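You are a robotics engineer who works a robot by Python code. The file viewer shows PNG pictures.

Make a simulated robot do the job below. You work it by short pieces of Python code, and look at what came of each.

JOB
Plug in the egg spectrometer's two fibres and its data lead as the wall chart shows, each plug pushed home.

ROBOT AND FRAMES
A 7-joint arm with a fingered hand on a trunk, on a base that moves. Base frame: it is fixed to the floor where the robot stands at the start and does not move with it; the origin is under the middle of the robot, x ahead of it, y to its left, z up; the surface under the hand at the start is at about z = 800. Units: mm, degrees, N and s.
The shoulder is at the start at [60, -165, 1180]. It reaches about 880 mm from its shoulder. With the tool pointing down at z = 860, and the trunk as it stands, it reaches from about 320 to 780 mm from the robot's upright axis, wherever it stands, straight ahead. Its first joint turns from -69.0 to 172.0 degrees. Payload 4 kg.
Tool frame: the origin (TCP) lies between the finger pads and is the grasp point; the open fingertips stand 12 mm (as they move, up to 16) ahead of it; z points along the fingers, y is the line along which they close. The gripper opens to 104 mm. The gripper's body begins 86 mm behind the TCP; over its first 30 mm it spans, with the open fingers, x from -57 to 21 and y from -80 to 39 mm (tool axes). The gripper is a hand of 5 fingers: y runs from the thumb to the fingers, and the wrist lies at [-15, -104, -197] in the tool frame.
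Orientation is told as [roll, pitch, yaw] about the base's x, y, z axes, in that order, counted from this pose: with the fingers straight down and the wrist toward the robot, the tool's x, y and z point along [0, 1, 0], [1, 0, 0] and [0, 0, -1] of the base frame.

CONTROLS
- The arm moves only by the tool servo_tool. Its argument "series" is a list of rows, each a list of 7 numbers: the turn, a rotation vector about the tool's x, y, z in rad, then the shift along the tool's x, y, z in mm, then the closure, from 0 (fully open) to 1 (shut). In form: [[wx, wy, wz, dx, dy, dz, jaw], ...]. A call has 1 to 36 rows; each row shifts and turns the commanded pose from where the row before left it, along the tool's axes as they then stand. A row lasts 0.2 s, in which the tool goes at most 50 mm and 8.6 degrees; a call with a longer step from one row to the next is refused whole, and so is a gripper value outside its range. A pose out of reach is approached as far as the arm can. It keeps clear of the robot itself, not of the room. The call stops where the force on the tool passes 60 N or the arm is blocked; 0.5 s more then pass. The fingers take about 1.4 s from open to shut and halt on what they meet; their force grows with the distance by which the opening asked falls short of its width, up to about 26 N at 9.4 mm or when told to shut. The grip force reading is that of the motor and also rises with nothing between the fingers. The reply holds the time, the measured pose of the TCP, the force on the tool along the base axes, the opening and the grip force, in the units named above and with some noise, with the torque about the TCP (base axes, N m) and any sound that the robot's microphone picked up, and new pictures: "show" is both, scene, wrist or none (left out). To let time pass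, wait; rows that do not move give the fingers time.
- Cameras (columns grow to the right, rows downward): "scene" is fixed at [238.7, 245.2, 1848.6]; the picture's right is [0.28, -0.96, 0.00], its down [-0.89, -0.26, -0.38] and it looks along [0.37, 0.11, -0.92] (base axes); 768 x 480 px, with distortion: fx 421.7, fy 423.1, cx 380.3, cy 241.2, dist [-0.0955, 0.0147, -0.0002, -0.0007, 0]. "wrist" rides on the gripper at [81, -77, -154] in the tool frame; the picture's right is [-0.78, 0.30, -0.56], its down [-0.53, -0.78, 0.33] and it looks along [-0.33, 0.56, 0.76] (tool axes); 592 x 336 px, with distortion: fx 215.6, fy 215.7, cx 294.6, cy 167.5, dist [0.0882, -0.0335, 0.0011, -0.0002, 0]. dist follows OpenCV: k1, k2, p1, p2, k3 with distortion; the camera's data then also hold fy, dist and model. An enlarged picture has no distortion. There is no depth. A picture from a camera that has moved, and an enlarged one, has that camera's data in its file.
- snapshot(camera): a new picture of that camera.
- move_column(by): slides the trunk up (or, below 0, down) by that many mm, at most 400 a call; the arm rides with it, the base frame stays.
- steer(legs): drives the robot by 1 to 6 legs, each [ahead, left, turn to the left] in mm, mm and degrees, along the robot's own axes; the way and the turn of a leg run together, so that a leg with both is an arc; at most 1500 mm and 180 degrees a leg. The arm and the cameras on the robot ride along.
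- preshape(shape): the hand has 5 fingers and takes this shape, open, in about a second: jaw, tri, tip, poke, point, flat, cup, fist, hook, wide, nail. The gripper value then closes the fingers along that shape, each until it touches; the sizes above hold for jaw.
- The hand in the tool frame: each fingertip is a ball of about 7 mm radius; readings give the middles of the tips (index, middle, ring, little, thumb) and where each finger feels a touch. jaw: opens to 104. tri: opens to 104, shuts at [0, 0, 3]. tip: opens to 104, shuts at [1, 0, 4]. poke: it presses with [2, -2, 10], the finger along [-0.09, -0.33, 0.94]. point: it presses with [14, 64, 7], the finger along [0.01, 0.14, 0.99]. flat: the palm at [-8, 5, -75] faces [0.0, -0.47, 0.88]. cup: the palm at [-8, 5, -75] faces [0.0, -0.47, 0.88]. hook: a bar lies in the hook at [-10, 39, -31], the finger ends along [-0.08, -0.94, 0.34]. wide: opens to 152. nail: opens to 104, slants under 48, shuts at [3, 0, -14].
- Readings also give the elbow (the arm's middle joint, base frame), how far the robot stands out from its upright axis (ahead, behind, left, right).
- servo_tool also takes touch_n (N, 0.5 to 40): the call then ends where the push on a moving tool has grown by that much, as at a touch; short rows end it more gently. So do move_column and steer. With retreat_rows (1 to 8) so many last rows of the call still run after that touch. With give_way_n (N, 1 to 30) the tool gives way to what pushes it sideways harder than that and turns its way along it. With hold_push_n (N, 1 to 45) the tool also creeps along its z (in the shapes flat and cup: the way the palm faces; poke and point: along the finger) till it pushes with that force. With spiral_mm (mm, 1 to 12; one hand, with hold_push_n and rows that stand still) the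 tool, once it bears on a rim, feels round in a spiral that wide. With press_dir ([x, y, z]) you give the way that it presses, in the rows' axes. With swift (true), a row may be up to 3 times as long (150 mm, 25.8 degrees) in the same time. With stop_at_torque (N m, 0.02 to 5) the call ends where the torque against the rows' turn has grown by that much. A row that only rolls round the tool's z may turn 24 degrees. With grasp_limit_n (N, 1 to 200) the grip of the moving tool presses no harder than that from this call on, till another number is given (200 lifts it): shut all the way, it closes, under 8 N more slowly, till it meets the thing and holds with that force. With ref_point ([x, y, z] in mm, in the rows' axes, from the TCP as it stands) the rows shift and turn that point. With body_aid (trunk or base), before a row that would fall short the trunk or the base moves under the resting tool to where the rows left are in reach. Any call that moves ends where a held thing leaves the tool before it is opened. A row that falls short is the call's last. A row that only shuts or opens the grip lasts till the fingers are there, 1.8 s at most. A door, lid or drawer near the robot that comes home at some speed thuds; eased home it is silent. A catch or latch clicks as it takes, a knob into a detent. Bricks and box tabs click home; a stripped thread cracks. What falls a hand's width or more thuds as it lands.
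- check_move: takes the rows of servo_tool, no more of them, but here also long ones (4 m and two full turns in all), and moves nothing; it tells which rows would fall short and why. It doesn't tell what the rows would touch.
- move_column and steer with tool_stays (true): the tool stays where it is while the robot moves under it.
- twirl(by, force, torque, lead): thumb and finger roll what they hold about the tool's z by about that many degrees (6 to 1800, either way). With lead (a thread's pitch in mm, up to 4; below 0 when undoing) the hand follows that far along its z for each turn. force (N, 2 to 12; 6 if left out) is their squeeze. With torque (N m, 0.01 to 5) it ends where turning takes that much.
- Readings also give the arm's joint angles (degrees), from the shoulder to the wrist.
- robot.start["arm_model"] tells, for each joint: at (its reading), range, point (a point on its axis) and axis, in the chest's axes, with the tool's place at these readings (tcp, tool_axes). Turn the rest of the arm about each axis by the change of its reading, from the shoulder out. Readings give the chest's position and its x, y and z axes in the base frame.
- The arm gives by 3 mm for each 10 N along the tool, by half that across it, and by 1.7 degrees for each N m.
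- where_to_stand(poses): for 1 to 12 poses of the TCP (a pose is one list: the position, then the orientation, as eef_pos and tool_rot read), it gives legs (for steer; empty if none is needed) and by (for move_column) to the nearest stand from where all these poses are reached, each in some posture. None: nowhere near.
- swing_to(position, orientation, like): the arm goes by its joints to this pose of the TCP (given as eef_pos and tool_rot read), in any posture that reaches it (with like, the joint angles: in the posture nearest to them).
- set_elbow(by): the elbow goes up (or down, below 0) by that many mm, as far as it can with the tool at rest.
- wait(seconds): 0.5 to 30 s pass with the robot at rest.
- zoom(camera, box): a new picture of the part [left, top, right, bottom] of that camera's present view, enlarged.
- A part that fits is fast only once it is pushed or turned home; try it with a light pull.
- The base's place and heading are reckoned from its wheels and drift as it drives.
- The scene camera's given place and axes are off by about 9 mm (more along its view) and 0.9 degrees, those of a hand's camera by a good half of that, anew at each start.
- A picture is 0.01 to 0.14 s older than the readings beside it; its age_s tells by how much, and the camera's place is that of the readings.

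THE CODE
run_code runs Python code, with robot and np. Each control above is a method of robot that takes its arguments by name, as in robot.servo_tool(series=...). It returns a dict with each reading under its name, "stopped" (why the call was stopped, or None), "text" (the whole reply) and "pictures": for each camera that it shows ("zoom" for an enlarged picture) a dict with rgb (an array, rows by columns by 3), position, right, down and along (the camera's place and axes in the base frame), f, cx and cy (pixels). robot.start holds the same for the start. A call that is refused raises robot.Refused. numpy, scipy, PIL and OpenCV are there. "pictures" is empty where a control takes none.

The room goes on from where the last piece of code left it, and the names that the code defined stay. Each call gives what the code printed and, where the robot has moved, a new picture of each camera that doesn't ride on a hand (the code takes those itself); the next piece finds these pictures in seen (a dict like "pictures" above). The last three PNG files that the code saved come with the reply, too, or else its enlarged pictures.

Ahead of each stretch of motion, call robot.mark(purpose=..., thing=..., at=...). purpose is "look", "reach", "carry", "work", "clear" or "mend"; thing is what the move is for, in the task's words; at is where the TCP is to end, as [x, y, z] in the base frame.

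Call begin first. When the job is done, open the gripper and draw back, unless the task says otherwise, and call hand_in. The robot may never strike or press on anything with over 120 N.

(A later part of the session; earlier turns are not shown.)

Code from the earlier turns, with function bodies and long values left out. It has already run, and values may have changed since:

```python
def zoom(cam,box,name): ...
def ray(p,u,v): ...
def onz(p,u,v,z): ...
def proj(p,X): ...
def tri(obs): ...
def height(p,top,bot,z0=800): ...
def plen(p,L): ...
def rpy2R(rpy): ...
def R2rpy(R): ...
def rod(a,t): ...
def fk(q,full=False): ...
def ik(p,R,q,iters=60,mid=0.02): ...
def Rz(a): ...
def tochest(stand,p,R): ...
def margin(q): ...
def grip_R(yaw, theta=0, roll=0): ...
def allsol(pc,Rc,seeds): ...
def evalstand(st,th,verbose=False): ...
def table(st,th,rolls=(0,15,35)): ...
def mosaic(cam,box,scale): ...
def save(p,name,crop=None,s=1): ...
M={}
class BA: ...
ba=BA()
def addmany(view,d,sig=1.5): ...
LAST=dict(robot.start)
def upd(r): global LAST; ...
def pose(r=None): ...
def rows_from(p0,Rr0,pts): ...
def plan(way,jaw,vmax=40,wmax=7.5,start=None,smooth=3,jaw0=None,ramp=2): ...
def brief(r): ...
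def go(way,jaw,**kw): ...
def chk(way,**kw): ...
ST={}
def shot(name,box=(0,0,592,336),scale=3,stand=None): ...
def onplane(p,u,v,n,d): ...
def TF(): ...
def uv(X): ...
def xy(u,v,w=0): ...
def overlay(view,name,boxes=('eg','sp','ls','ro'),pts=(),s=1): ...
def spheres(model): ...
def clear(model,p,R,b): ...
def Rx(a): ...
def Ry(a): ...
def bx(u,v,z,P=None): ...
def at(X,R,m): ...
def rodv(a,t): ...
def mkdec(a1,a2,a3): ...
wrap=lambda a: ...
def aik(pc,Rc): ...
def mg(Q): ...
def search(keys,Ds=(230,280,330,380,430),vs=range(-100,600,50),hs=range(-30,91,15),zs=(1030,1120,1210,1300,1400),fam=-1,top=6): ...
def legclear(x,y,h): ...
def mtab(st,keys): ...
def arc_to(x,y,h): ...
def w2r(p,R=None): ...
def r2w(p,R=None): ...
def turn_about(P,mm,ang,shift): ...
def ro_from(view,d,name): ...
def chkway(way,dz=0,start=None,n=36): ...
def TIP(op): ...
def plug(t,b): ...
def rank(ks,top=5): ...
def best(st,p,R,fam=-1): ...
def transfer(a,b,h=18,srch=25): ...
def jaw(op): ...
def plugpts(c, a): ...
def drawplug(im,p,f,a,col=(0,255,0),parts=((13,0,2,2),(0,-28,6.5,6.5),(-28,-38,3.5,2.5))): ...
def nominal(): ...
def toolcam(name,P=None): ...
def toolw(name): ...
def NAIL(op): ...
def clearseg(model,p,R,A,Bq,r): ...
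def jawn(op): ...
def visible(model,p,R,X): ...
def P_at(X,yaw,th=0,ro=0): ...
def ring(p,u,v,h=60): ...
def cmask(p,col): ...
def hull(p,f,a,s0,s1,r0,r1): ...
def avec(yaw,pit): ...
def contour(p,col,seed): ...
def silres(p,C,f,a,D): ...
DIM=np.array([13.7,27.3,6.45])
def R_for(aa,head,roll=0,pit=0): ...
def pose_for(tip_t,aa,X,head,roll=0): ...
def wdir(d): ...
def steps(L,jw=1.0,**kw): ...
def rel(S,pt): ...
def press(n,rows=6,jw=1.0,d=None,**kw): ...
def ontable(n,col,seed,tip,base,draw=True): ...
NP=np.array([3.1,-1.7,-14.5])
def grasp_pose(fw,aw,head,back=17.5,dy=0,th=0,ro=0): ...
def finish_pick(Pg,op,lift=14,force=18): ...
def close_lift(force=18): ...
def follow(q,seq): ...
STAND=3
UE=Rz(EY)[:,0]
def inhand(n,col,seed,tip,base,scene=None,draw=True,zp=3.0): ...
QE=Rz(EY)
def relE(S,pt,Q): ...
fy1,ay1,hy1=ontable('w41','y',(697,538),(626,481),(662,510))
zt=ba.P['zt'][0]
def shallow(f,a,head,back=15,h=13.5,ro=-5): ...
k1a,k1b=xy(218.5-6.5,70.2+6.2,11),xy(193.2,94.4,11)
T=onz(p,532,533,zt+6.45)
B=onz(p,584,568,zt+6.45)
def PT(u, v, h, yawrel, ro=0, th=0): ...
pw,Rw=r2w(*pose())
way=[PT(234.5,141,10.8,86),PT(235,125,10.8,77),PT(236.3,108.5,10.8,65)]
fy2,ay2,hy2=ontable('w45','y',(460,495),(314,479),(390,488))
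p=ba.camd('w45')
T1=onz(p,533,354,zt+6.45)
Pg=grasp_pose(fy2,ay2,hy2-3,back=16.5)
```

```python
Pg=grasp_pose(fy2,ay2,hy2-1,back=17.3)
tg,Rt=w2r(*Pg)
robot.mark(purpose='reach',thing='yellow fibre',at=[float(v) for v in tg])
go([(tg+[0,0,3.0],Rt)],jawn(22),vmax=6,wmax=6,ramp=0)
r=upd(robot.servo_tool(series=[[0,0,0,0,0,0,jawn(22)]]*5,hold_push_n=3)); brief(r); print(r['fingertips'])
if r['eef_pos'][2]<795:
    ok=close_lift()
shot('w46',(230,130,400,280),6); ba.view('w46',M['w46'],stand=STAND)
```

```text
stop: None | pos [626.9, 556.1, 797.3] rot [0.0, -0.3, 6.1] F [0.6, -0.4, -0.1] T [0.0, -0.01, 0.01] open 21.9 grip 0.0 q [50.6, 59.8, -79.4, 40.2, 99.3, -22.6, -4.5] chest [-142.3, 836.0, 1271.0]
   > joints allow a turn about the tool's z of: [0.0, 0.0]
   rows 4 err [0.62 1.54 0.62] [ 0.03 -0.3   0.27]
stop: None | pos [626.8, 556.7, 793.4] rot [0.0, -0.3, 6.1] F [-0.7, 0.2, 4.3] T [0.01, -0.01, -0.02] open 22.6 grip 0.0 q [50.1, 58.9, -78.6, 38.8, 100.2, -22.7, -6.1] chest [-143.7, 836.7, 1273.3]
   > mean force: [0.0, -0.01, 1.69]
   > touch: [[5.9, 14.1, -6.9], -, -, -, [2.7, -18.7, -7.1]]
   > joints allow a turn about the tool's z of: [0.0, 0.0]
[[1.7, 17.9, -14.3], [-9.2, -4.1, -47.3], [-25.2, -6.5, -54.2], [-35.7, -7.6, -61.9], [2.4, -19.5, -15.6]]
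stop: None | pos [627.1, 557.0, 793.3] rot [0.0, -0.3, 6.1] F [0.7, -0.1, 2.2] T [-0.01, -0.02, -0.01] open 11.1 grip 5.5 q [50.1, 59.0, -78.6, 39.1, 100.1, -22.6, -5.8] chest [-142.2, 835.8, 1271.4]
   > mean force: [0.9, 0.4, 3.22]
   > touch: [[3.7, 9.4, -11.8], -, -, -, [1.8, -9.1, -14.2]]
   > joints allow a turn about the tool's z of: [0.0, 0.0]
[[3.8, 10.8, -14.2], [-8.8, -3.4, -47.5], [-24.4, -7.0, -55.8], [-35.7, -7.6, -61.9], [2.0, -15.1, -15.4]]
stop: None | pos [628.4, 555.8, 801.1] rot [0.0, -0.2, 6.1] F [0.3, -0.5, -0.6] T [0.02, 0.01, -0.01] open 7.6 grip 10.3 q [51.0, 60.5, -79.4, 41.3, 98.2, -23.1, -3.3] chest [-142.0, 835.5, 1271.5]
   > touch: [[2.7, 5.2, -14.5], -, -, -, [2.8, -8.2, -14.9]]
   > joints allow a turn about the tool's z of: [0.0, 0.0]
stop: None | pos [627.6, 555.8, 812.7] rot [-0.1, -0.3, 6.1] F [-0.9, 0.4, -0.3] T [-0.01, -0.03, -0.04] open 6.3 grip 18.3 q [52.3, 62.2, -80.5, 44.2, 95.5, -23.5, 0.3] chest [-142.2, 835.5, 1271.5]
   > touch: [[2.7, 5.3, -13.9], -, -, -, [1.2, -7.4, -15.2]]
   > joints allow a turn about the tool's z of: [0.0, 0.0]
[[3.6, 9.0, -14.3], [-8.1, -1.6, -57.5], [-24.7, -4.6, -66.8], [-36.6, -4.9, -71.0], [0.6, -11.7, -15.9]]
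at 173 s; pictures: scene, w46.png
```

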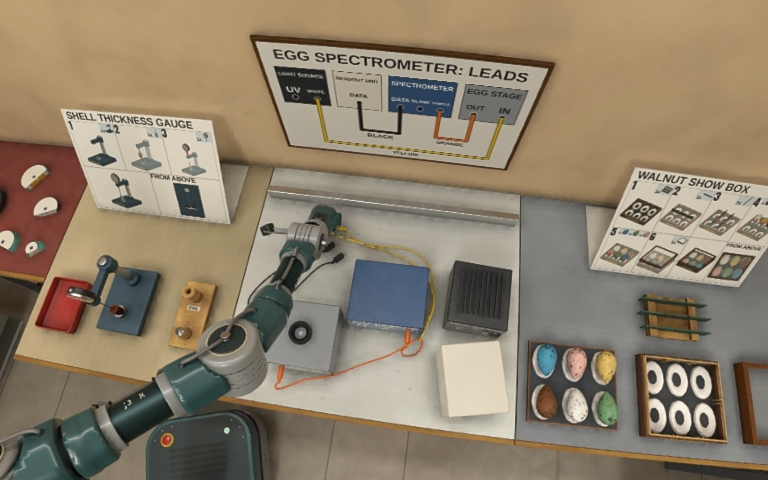

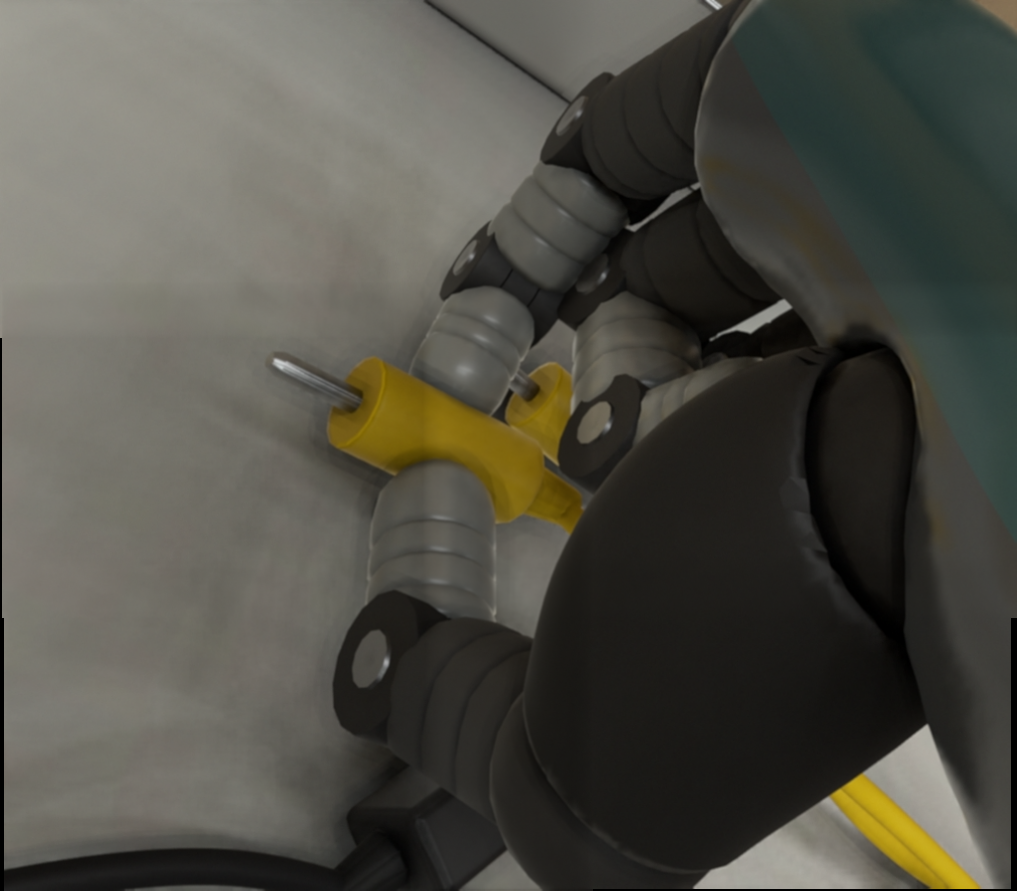

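```python
f,aa=inhand('w46','y',(430,440),(272,359),(356,401),zp=0.5)
tip_t=f+aa*DIM[0]
SI=ba.pt(('eg','IN')); HE=ba.P['pose_eg'][2]; print(uv(SI),HE,UE)
Pin=pose_for(tip_t,aa,SI-24*UE,HE,roll=10)
wayw=[PT(232,70,85,82),PT(190,-70,130,55),PT(110,-185,140,25),PT(-40,-180,140,5),PT(-115,-110,95,0,ro=4),PT(-172,0,58,0,ro=8),Pin]
way=[w2r(*P) for P in wayw]
rows,pts=plan(way,1,vmax=36)
for b in('eg','sp','ls','ro4','table'):
    c=[clear(NAIL(7),*r2w(q[0],q[1]),b) for q in pts]; print(b,min(c))
chk(way,vmax=36)
```

```text
front [ 17.91  -3.85 -13.62] yaw,pitch(+ = nose down) [-6.37 -2.49] tip [ 31.51  -5.37 -14.21] pinch behind front 15.0 res [-0.72 -0.02  1.08  0.76  0.05 -0.41  2.19]
[-120.15   58.87   38.95] 8.986067409741619 [0.99 0.16 0.  ]
eg (28.0, 4)
sp (35.9, 4)
ls (46.0, 0)
ro4 (25.5, 0)
table (27.0, 0)
25 rows: every row is in reach
fingertips at the last pose, as now bent (base frame): [[225.0, 430.0, 841.0], [216.0, 433.0, 887.0], [201.0, 433.0, 896.0], [189.0, 432.0, 902.0], [223.0, 450.0, 846.0]]
at 173 s; pictures: scene, ih.png
```

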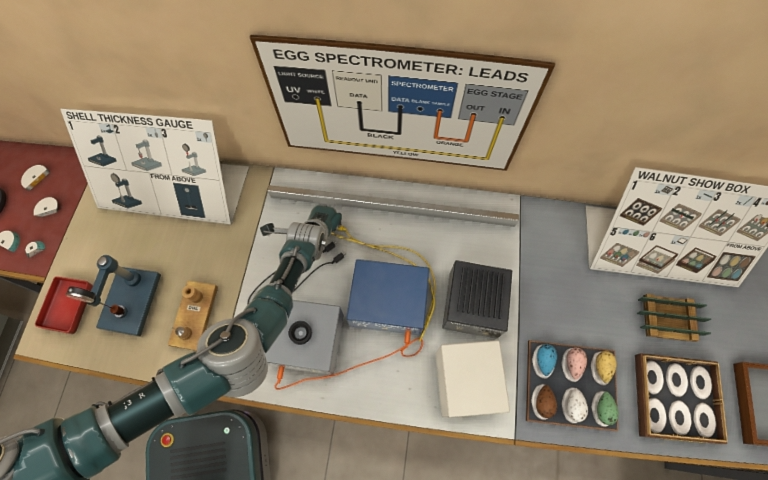

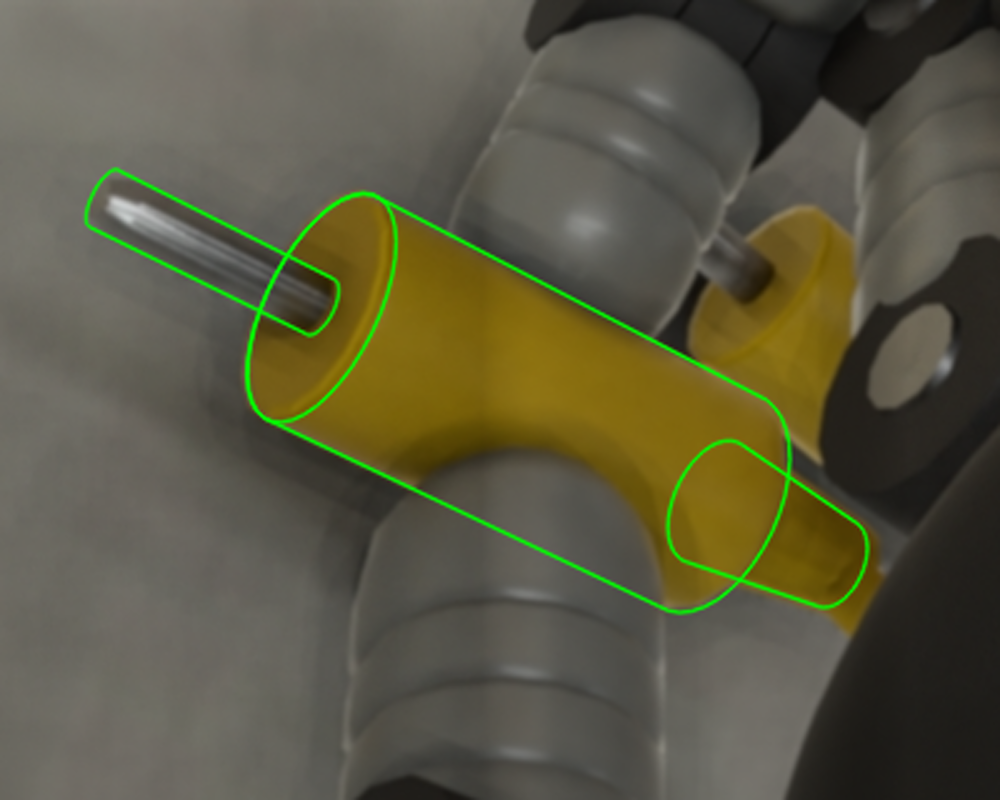

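```python
for n,b in(('w40','eg'),('w25','sp')):
    P=r2w(np.array(ST[n]['eef_pos']),rpy2R(ST[n]['tool_rot'])); print(n,clear(NAIL(6),*P,b),(QE.T@P[1]).round(2))
def seat(ro,th,dyaw=0):
    R=Rz(dyaw)@R_for(aa,HE,ro,0)@rod([0,1,0],np.radians(th)); X=SI-((f-NP)@aa)*UE; return X-R@(f-((f-NP)@aa)*aa),R
for ro in(0,10,20):
    for th in(0,5,10,-5):
        print(ro,th,[clear(NAIL(6),*seat(ro,th,dy),'eg') for dy in(0,3,-3)])
```

```text
w40 (1.8, 0) [[ 0.99  0.02  0.11]
 [-0.   -0.99  0.17]
 [ 0.12 -0.17 -0.98]]
w25 (2.3, 0) [[ 1.    0.09  0.01]
 [ 0.09 -0.98  0.15]
 [ 0.02 -0.15 -0.99]]
0 0 [(-5.3, 4), (-3.4, 4), (-7.3, 4)]
0 5 [(-1.0, 4), (0.9, 4), (-3.1, 4)]
0 10 [(1.9, 4), (3.8, 4), (-0.0, 4)]
0 -5 [(-9.6, 4), (-7.7, 4), (-11.4, 4)]
10 0 [(-4.0, 4), (-2.2, 4), (-5.8, 4)]
10 5 [(-0.5, 4), (1.3, 4), (-2.3, 4)]
10 10 [(1.9, 4), (3.7, 4), (0.1, 4)]
10 -5 [(-7.4, 4), (-5.8, 4), (-9.2, 4)]
20 0 [(-3.3, 4), (-2.1, 4), (-4.6, 4)]
20 5 [(-0.2, 4), (1.2, 4), (-1.6, 4)]
20 10 [(1.9, 4), (3.4, 4), (0.4, 4)]
20 -5 [(-6.6, 4), (-5.4, 4), (-7.8, 4)]
at 173 s; pictures: none, as the robot has not moved
```

```python
robot.mark(purpose='carry',thing='yellow fibre',at=[float(v) for v in way[-1][0]])
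r=go(way,1.0,vmax=36)
shot('w47',(230,130,400,280),6); ba.view('w47',M['w47'],stand=STAND)
M['s47']=mosaic('scene',[240,180,520,430],4); save(M['s47'],'s47'); ba.view('s47',M['s47'])
print(r['fingertips'])
```

```text
stop: None | pos [221.2, 441.2, 828.2] rot [-3.8, 9.5, -87.7] F [0.6, 0.1, -0.2] T [0.02, 0.0, 0.0] open 6.0 grip 17.9 q [50.3, 104.7, -108.9, 115.6, 48.1, -58.8, 147.9] chest [-144.3, 835.2, 1272.8]
   > touch: [[3.0, 5.1, -12.8], -, -, -, [2.4, -7.9, -13.8]]
   > joints allow a turn about the tool's z of: [70.0, -230.0]
   rows 25 err [-1.48  2.95  0.61] [-0.17  0.2  -0.42]
[[3.6, 9.0, -14.3], [-9.5, -2.2, -59.5], [-24.7, -4.6, -66.8], [-36.6, -4.9, -71.0], [2.6, -12.7, -15.1]]
at 179 s; pictures: scene, w47.png, s47.png
```

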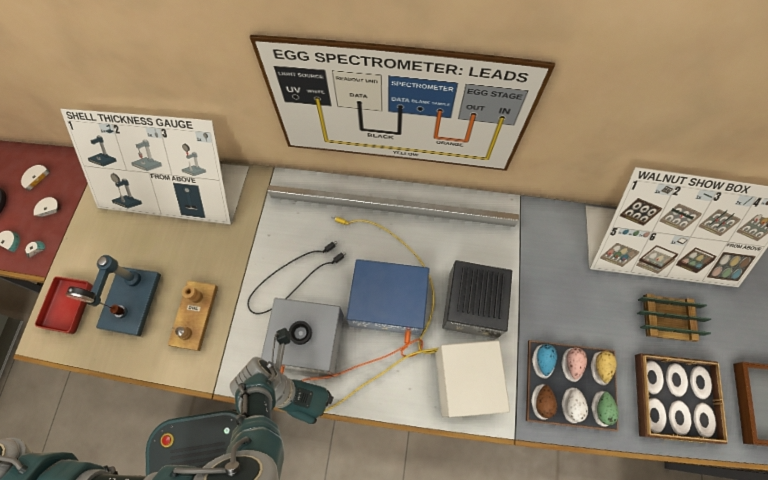

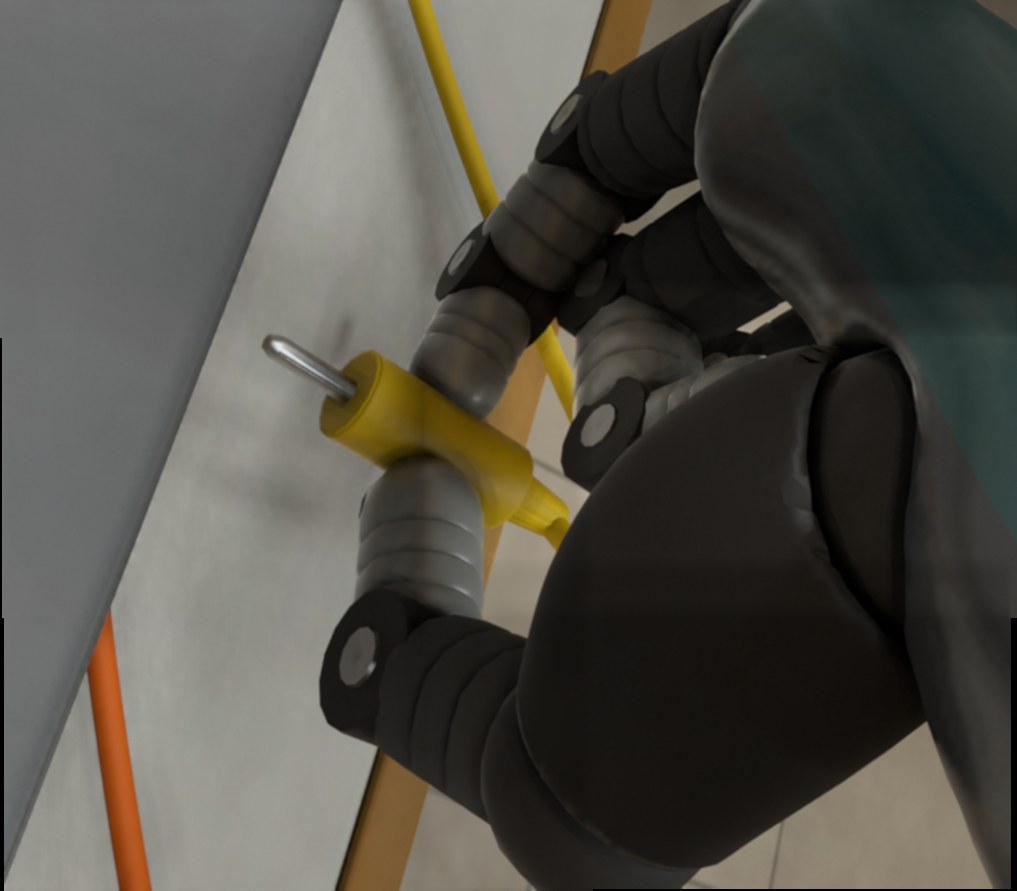

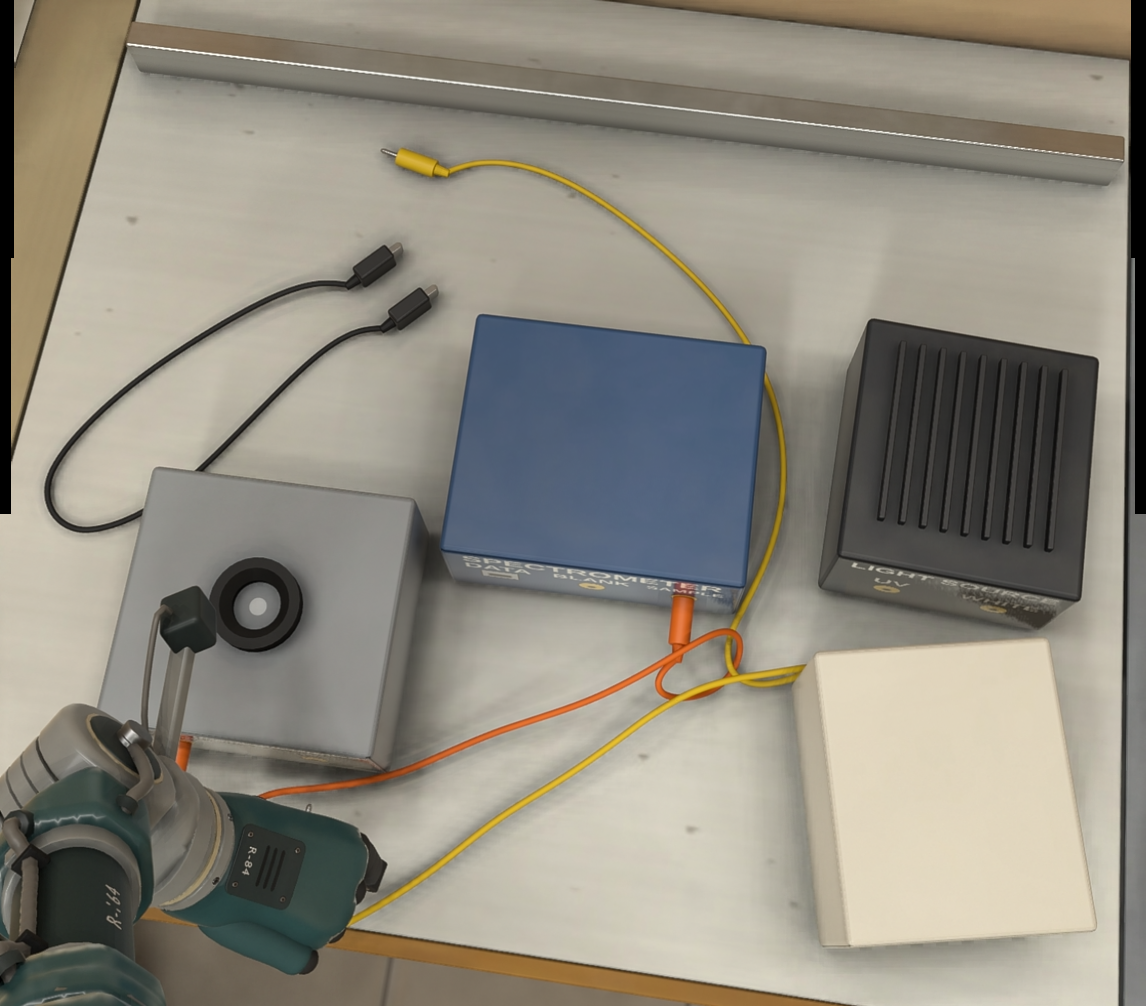

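```python
M['s48']=mosaic('scene',[262,340,390,420],6); ba.view('s48',M['s48'])
p=ba.camd('s48'); pw,Rw=toolw('w47')
print(proj(p,SI),proj(p,pw+Rw@tip_t))
u0,v0=proj(p,pw+Rw@tip_t).astype(int)
save(M['s48'],'a',crop=(u0-100,v0-120,u0+140,v0+40),s=5); print(u0-100,v0-120)
shot('w47f',(120,60,420,336),3); ba.view('w47f',M['w47f'],stand=STAND); overlay('w47f','b',pts=[SI])
```

```text
[326.58 183.18] [309.19 251.38]
209 131
at 179 s; pictures: a.png, w47f.png, b.png
```

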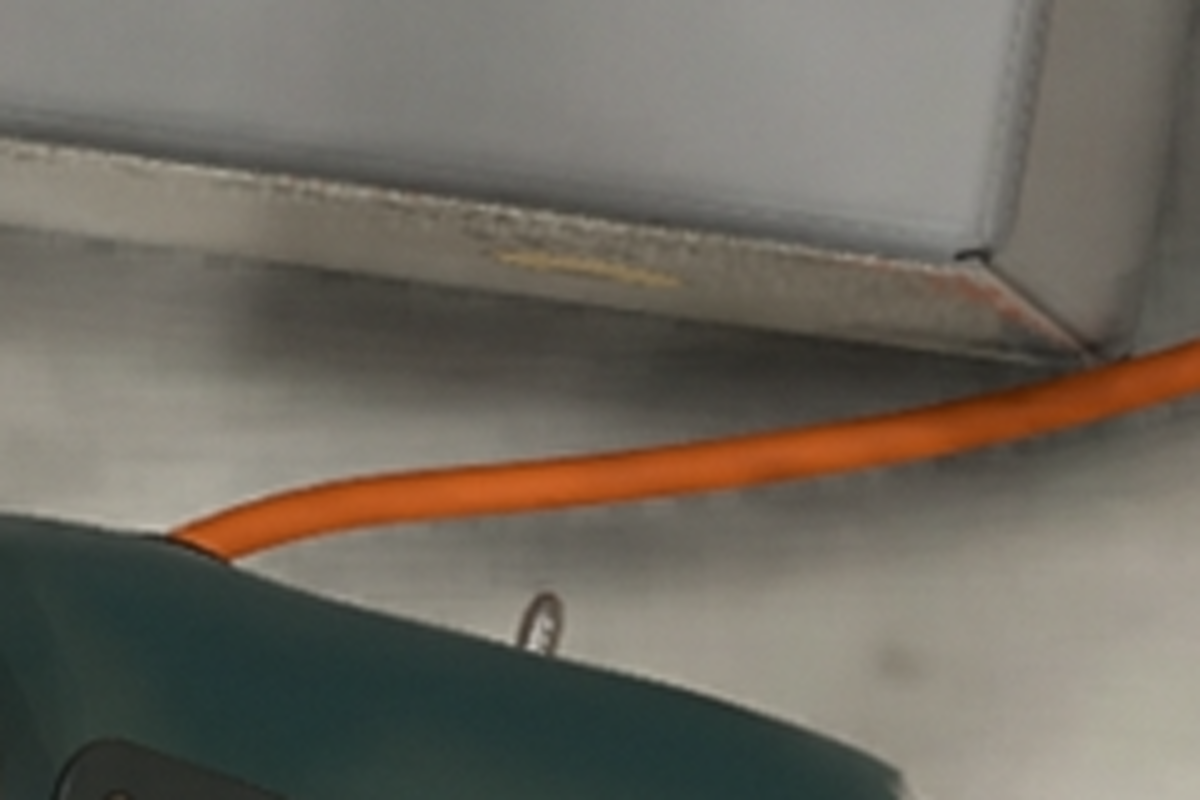

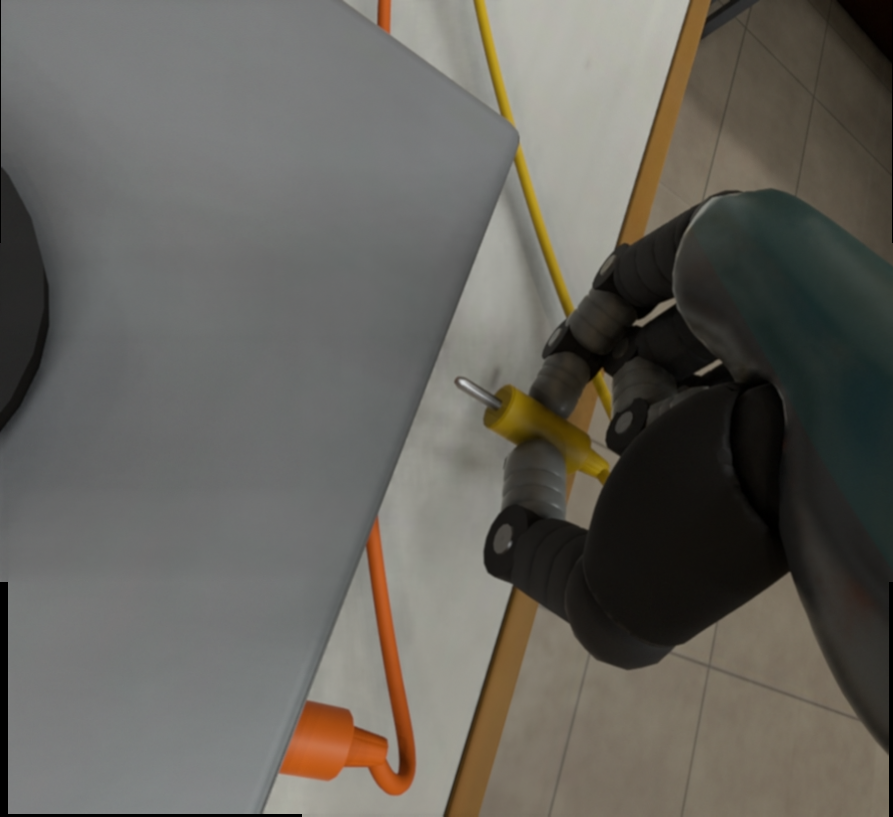

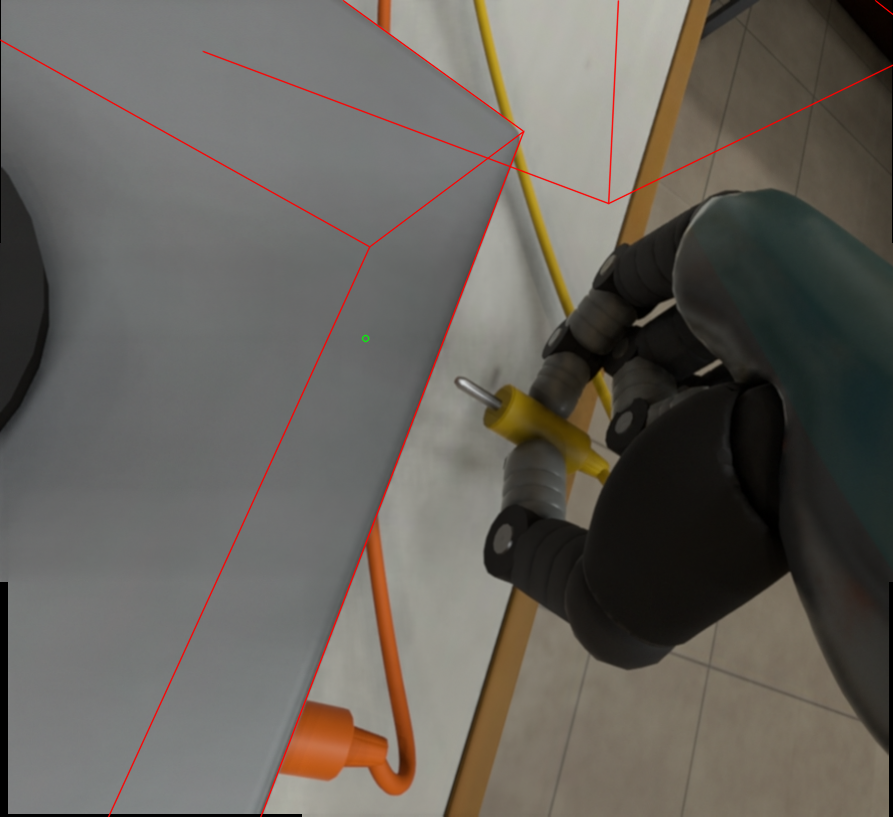

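```python
f,aa=inhand('w47','y',(420,430),(266,341),(346,389),scene=('s48',(318.6,249.8)),zp=1.5)
tip_t=f+aa*DIM[0]
pw,Rw=toolw('w47'); print('tip rel',QE.T@(pw+Rw@tip_t-SI),'axis',QE.T@Rw@aa, 'by readings',relE(SI,tip_t,QE))
```

```text
front [ 18.9   -2.3  -12.19] yaw,pitch(+ = nose down) [-0.42  0.83] tip [ 32.6   -2.4  -11.99] pinch behind front 15.9 res [-1.52 -0.9   2.44  1.29 -0.03 -0.4   1.55 -1.17  1.17]
tip rel [-25.85  -1.1   -0.99] axis [ 0.99 -0.1  -0.08] by readings [-24.32   0.3   -2.27]
at 179 s; pictures: ih.png
```

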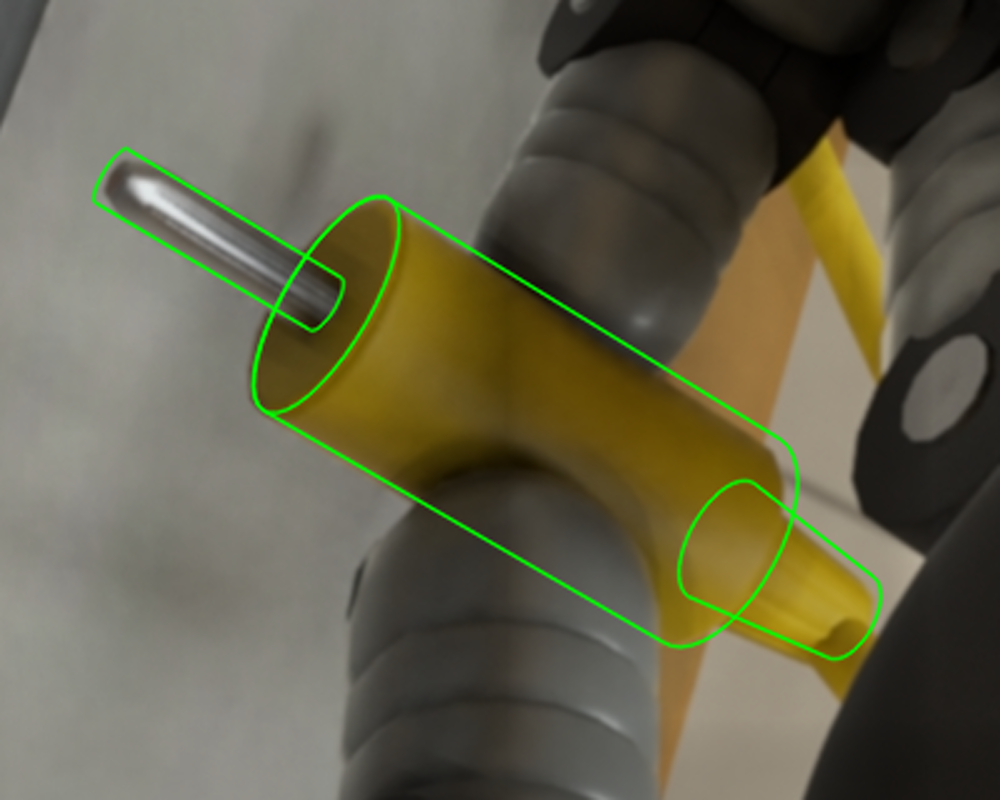

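```python
p=ba.camd('s48'); print(QE.T@(onz(p,318.6,249.8,SI[2]-1)-SI), QE.T@(onz(p,327,185,SI[2])-SI))
def aim(tip_t,aa,X,head,roll=10,lean=0,dyaw=0):
    R=Rz(dyaw)@R_for(aa,head,roll)@rod([0,1,0],np.radians(lean)); return (np.array(X,float)-R@tip_t,R)
P=aim(tip_t,aa,SI-6*UE+[0,0,0.3],HE,10,2,0); print(R2rpy(P[1]))
Pseat=(P[0]+UE*(6+13.7-0.7),P[1]); print(clear(NAIL(6),*Pseat,'eg'))
tg=w2r(*P)
robot.mark(purpose='work',thing='yellow fibre into egg stage IN',at=[float(v) for v in w2r(*Pseat)[0]])
r=go([tg],1.0,vmax=8,wmax=3,ramp=1)
M['s49']=mosaic('scene',[262,340,390,420],6); ba.view('s49',M['s49'])
save(M['s49'],'a',crop=(260,140,400,240),s=8)
print(relE(SI,tip_t,QE), (proj(ba.camd('s49'),SI-6*UE)-[260,140])*8,(proj(ba.camd('s49'),SI)-[260,140])*8)
shot('w49',(230,130,400,280),6); ba.view('w49',M['w49'],stand=STAND)
```

```text
[-25.26  -1.55  -1.  ] [-0.66 -0.3   0.  ]
[  2.76  10.01 -81.44]
(5.7, 4)
stop: None | pos [241.7, 439.6, 828.0] rot [2.9, 10.0, -81.1] F [-0.1, 0.5, -0.2] T [-0.01, 0.01, 0.0] open 5.9 grip 18.1 q [50.3, 105.7, -110.9, 116.1, 37.8, -52.8, 151.9] chest [-144.6, 835.2, 1272.8]
   > touch: [[2.7, 5.5, -13.4], -, -, -, [3.2, -7.8, -14.3]]
   > joints allow a turn about the tool's z of: [80.0, -240.0]
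   rows 4 err [ 0.72 -1.43  0.92] [ 0.02 -0.14  0.09]
[-5.56 -1.48  1.3 ] [509.62 469.71] [532.67 345.44]
at 180 s; pictures: scene, a.png, w49.png
```

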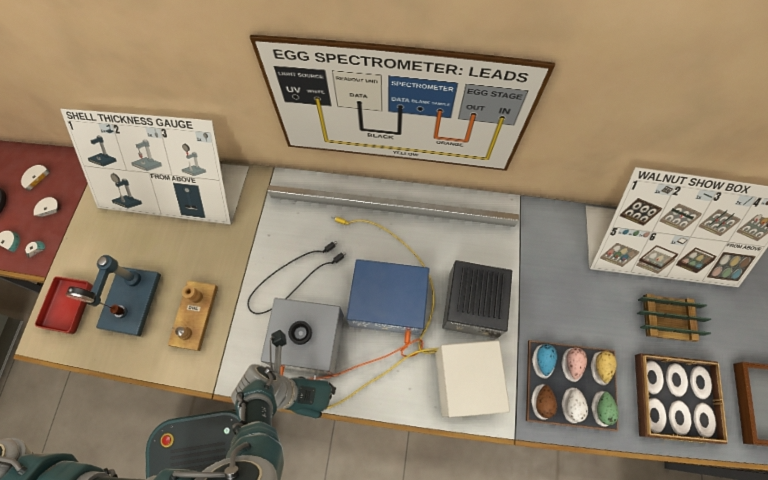

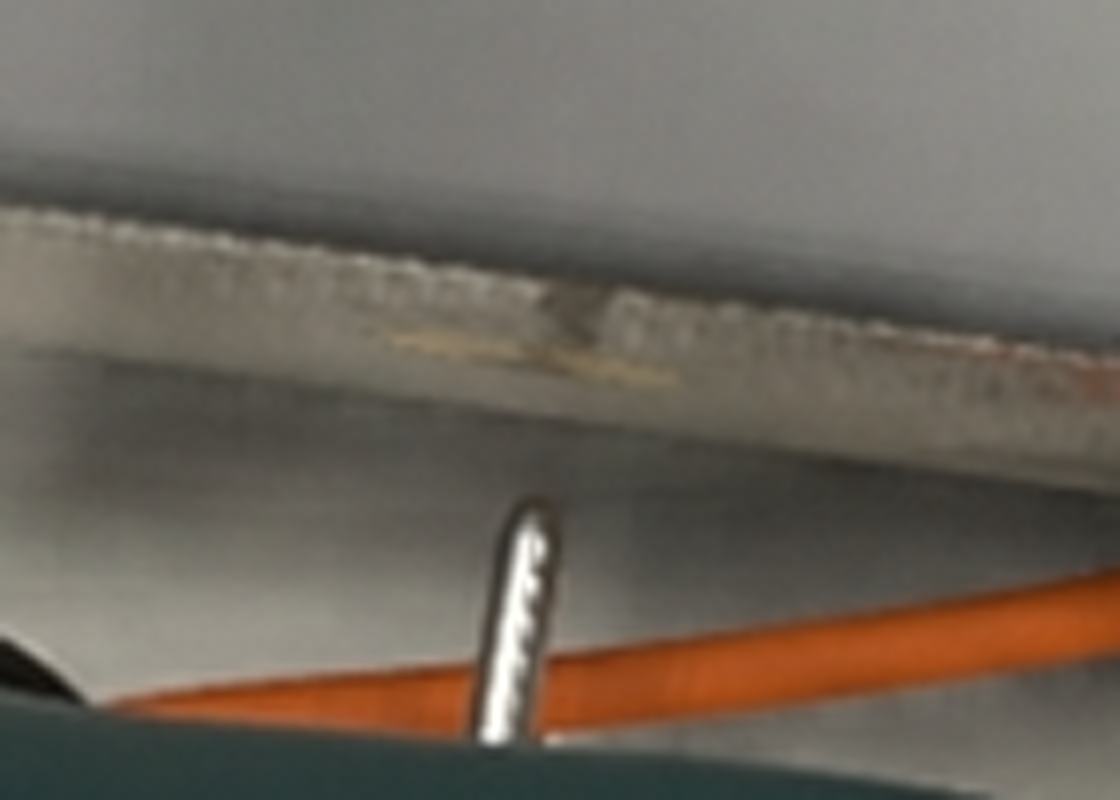

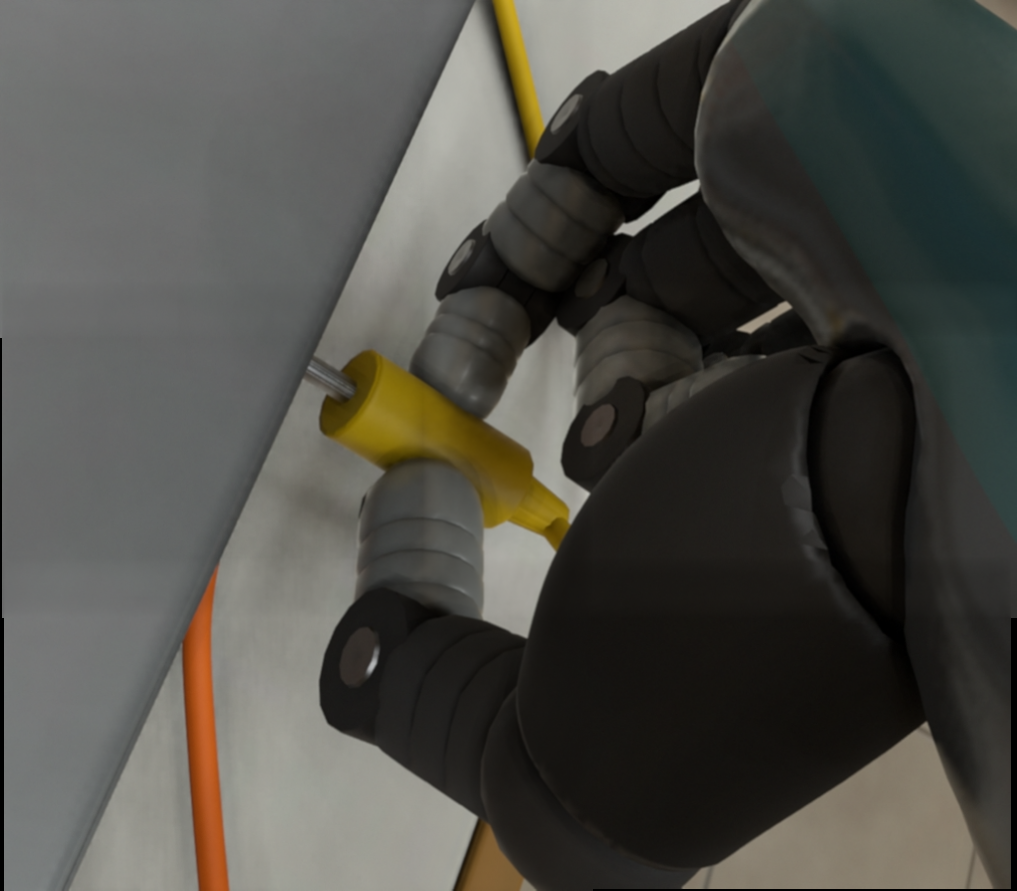

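```python
pw,Rw=toolw('w49'); e=QE.T@(pw+Rw@tip_t-SI); print(e)
VE=QE[:,1]
dz=-0.5*e[2]
r=steps([UE*2+VE*1.3+[0,0,dz]]+[UE*2]*9,touch_n=3.5,grasp_limit_n=23)
print(relE(SI,tip_t,QE), r['fingertips'])
M['s50']=mosaic('scene',[262,340,390,420],6); save(M['s50'],'a',crop=(260,140,400,240),s=8)
```

```text
[-7.77 -2.17  1.45]
stop: stopped in row 9: the force on the tool changed by as much as was asked; the commanded pose now lies on the row's line, as far along as the tool got | pos [251.7, 442.3, 825.1] rot [3.1, 10.0, -81.0] F [-0.8, -0.8, -0.2] T [0.01, -0.02, -0.01] open 6.1 grip 22.9 q [50.5, 104.5, -109.6, 114.8, 39.4, -53.4, 150.8] chest [-144.8, 835.2, 1272.8]
   > touch: [[3.5, 5.7, -13.1], -, -, -, [1.7, -7.8, -14.5]]
   > joints allow a turn about the tool's z of: [80.0, -230.0]
   > stopped in row 9: the force on the tool changed by as much as was asked; the commanded pose now lies on the row's line, as far along as the tool got
[ 4.7  -0.38 -1.49] [[3.6, 9.0, -14.3], [-9.5, -2.2, -59.5], [-24.7, -4.6, -66.8], [-36.6, -4.9, -71.0], [1.9, -12.0, -14.6]]
at 182 s; pictures: scene, a.png
```

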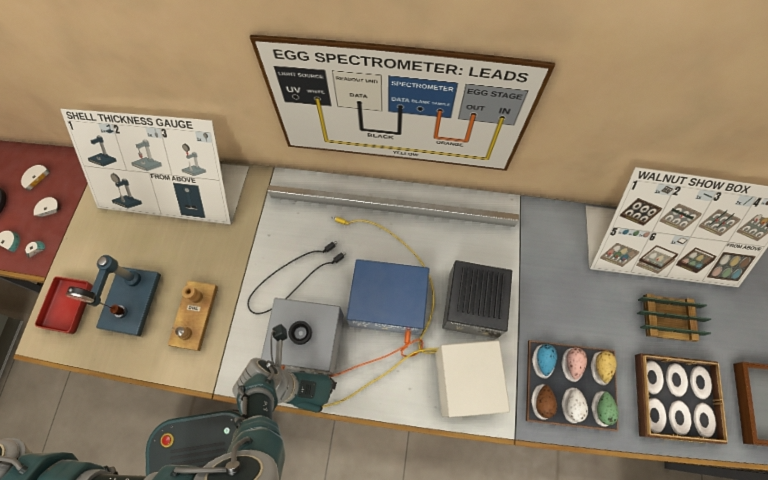

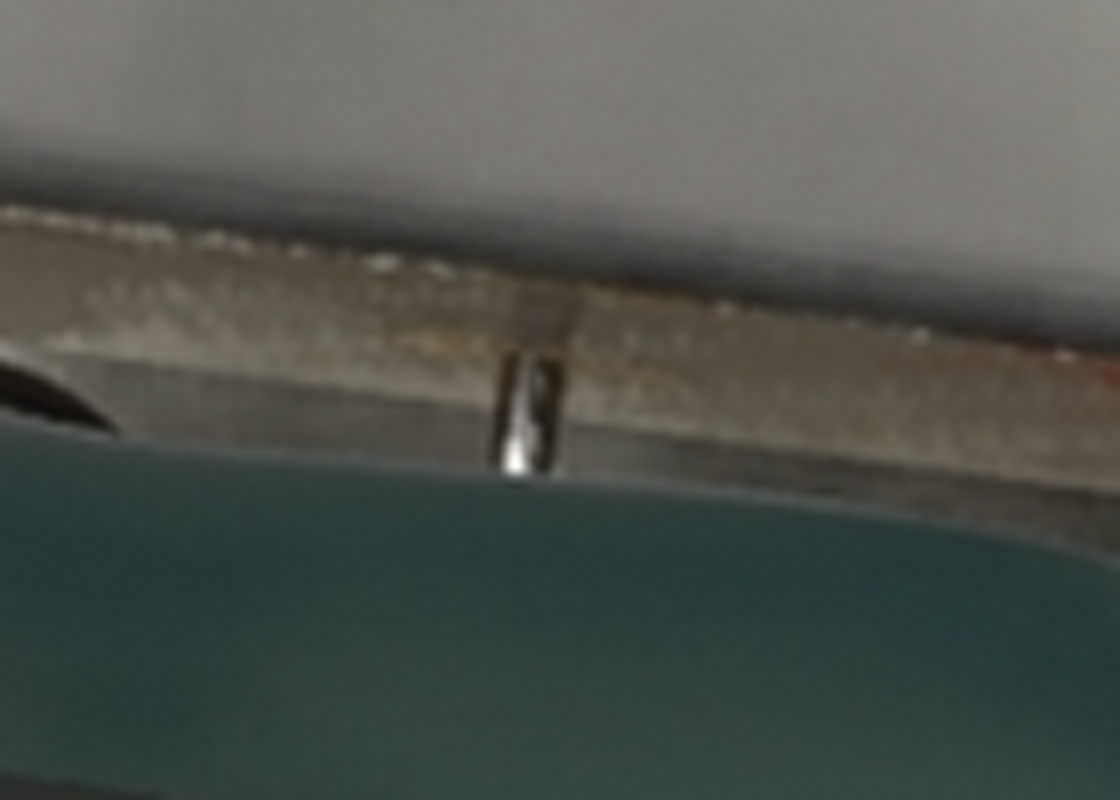

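```python
r=press(17,rows=9,d=UE)
print(relE(SI,tip_t,QE), r['fingertips'], r.get('heard'))
```

```text
stop: None | pos [258.0, 443.9, 826.6] rot [2.9, 9.9, -81.5] F [-16.8, -1.4, 1.2] T [0.0, -0.29, -0.05] open 6.3 grip 22.5 q [50.6, 103.4, -108.6, 113.5, 41.2, -54.1, 149.6] chest [-147.7, 834.6, 1272.2]
   > mean force: [-11.56, -0.54, 1.39]
   > touch: [[3.0, 5.2, -13.4], -, -, -, [0.2, -8.3, -15.3]]
   > joints allow a turn about the tool's z of: [80.0, -220.0]
[11.22 -0.04 -0.1 ] [[3.6, 9.0, -14.3], [-9.5, -2.2, -59.5], [-24.7, -4.6, -66.8], [-36.6, -4.9, -71.0], [-0.2, -11.5, -16.0]] None
at 184 s; pictures: scene
```

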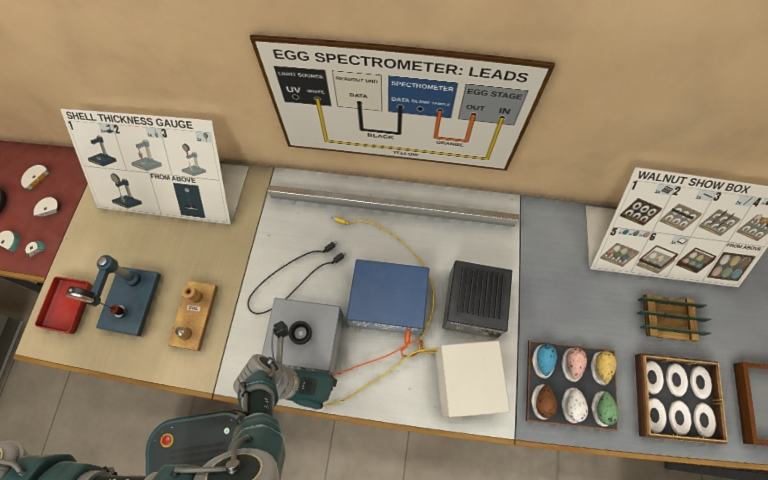

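```python
r=press(19,rows=6,d=UE)
print(relE(SI,tip_t,QE), r['fingertips'], r.get('heard'))
shot('w50',(120,60,420,336),3); ba.view('w50',M['w50'],stand=STAND); overlay('w50','b',pts=[SI])
M['s50']=mosaic('scene',[262,340,390,420],6); save(M['s50'],'a',crop=(260,120,460,260),s=5)
```

```text
stop: None | pos [259.9, 444.1, 825.5] rot [2.7, 9.9, -81.6] F [-18.6, -1.6, 2.7] T [0.02, -0.23, -0.07] open 6.4 grip 22.8 q [50.7, 103.1, -108.3, 113.1, 41.7, -54.3, 149.4] chest [-148.1, 834.7, 1272.2]
   > mean force: [-17.34, -1.29, 2.36]
   > touch: [[3.7, 5.0, -13.9], -, -, -, [-0.6, -7.2, -15.9]]
   > joints allow a turn about the tool's z of: [80.0, -220.0]
[13.17 -0.18 -1.31] [[3.6, 9.0, -14.3], [-9.5, -2.2, -59.5], [-24.7, -4.6, -66.8], [-36.6, -4.9, -71.0], [-1.9, -11.6, -17.0]] None
at 185 s; pictures: scene, w50.png, b.png, a.png
```

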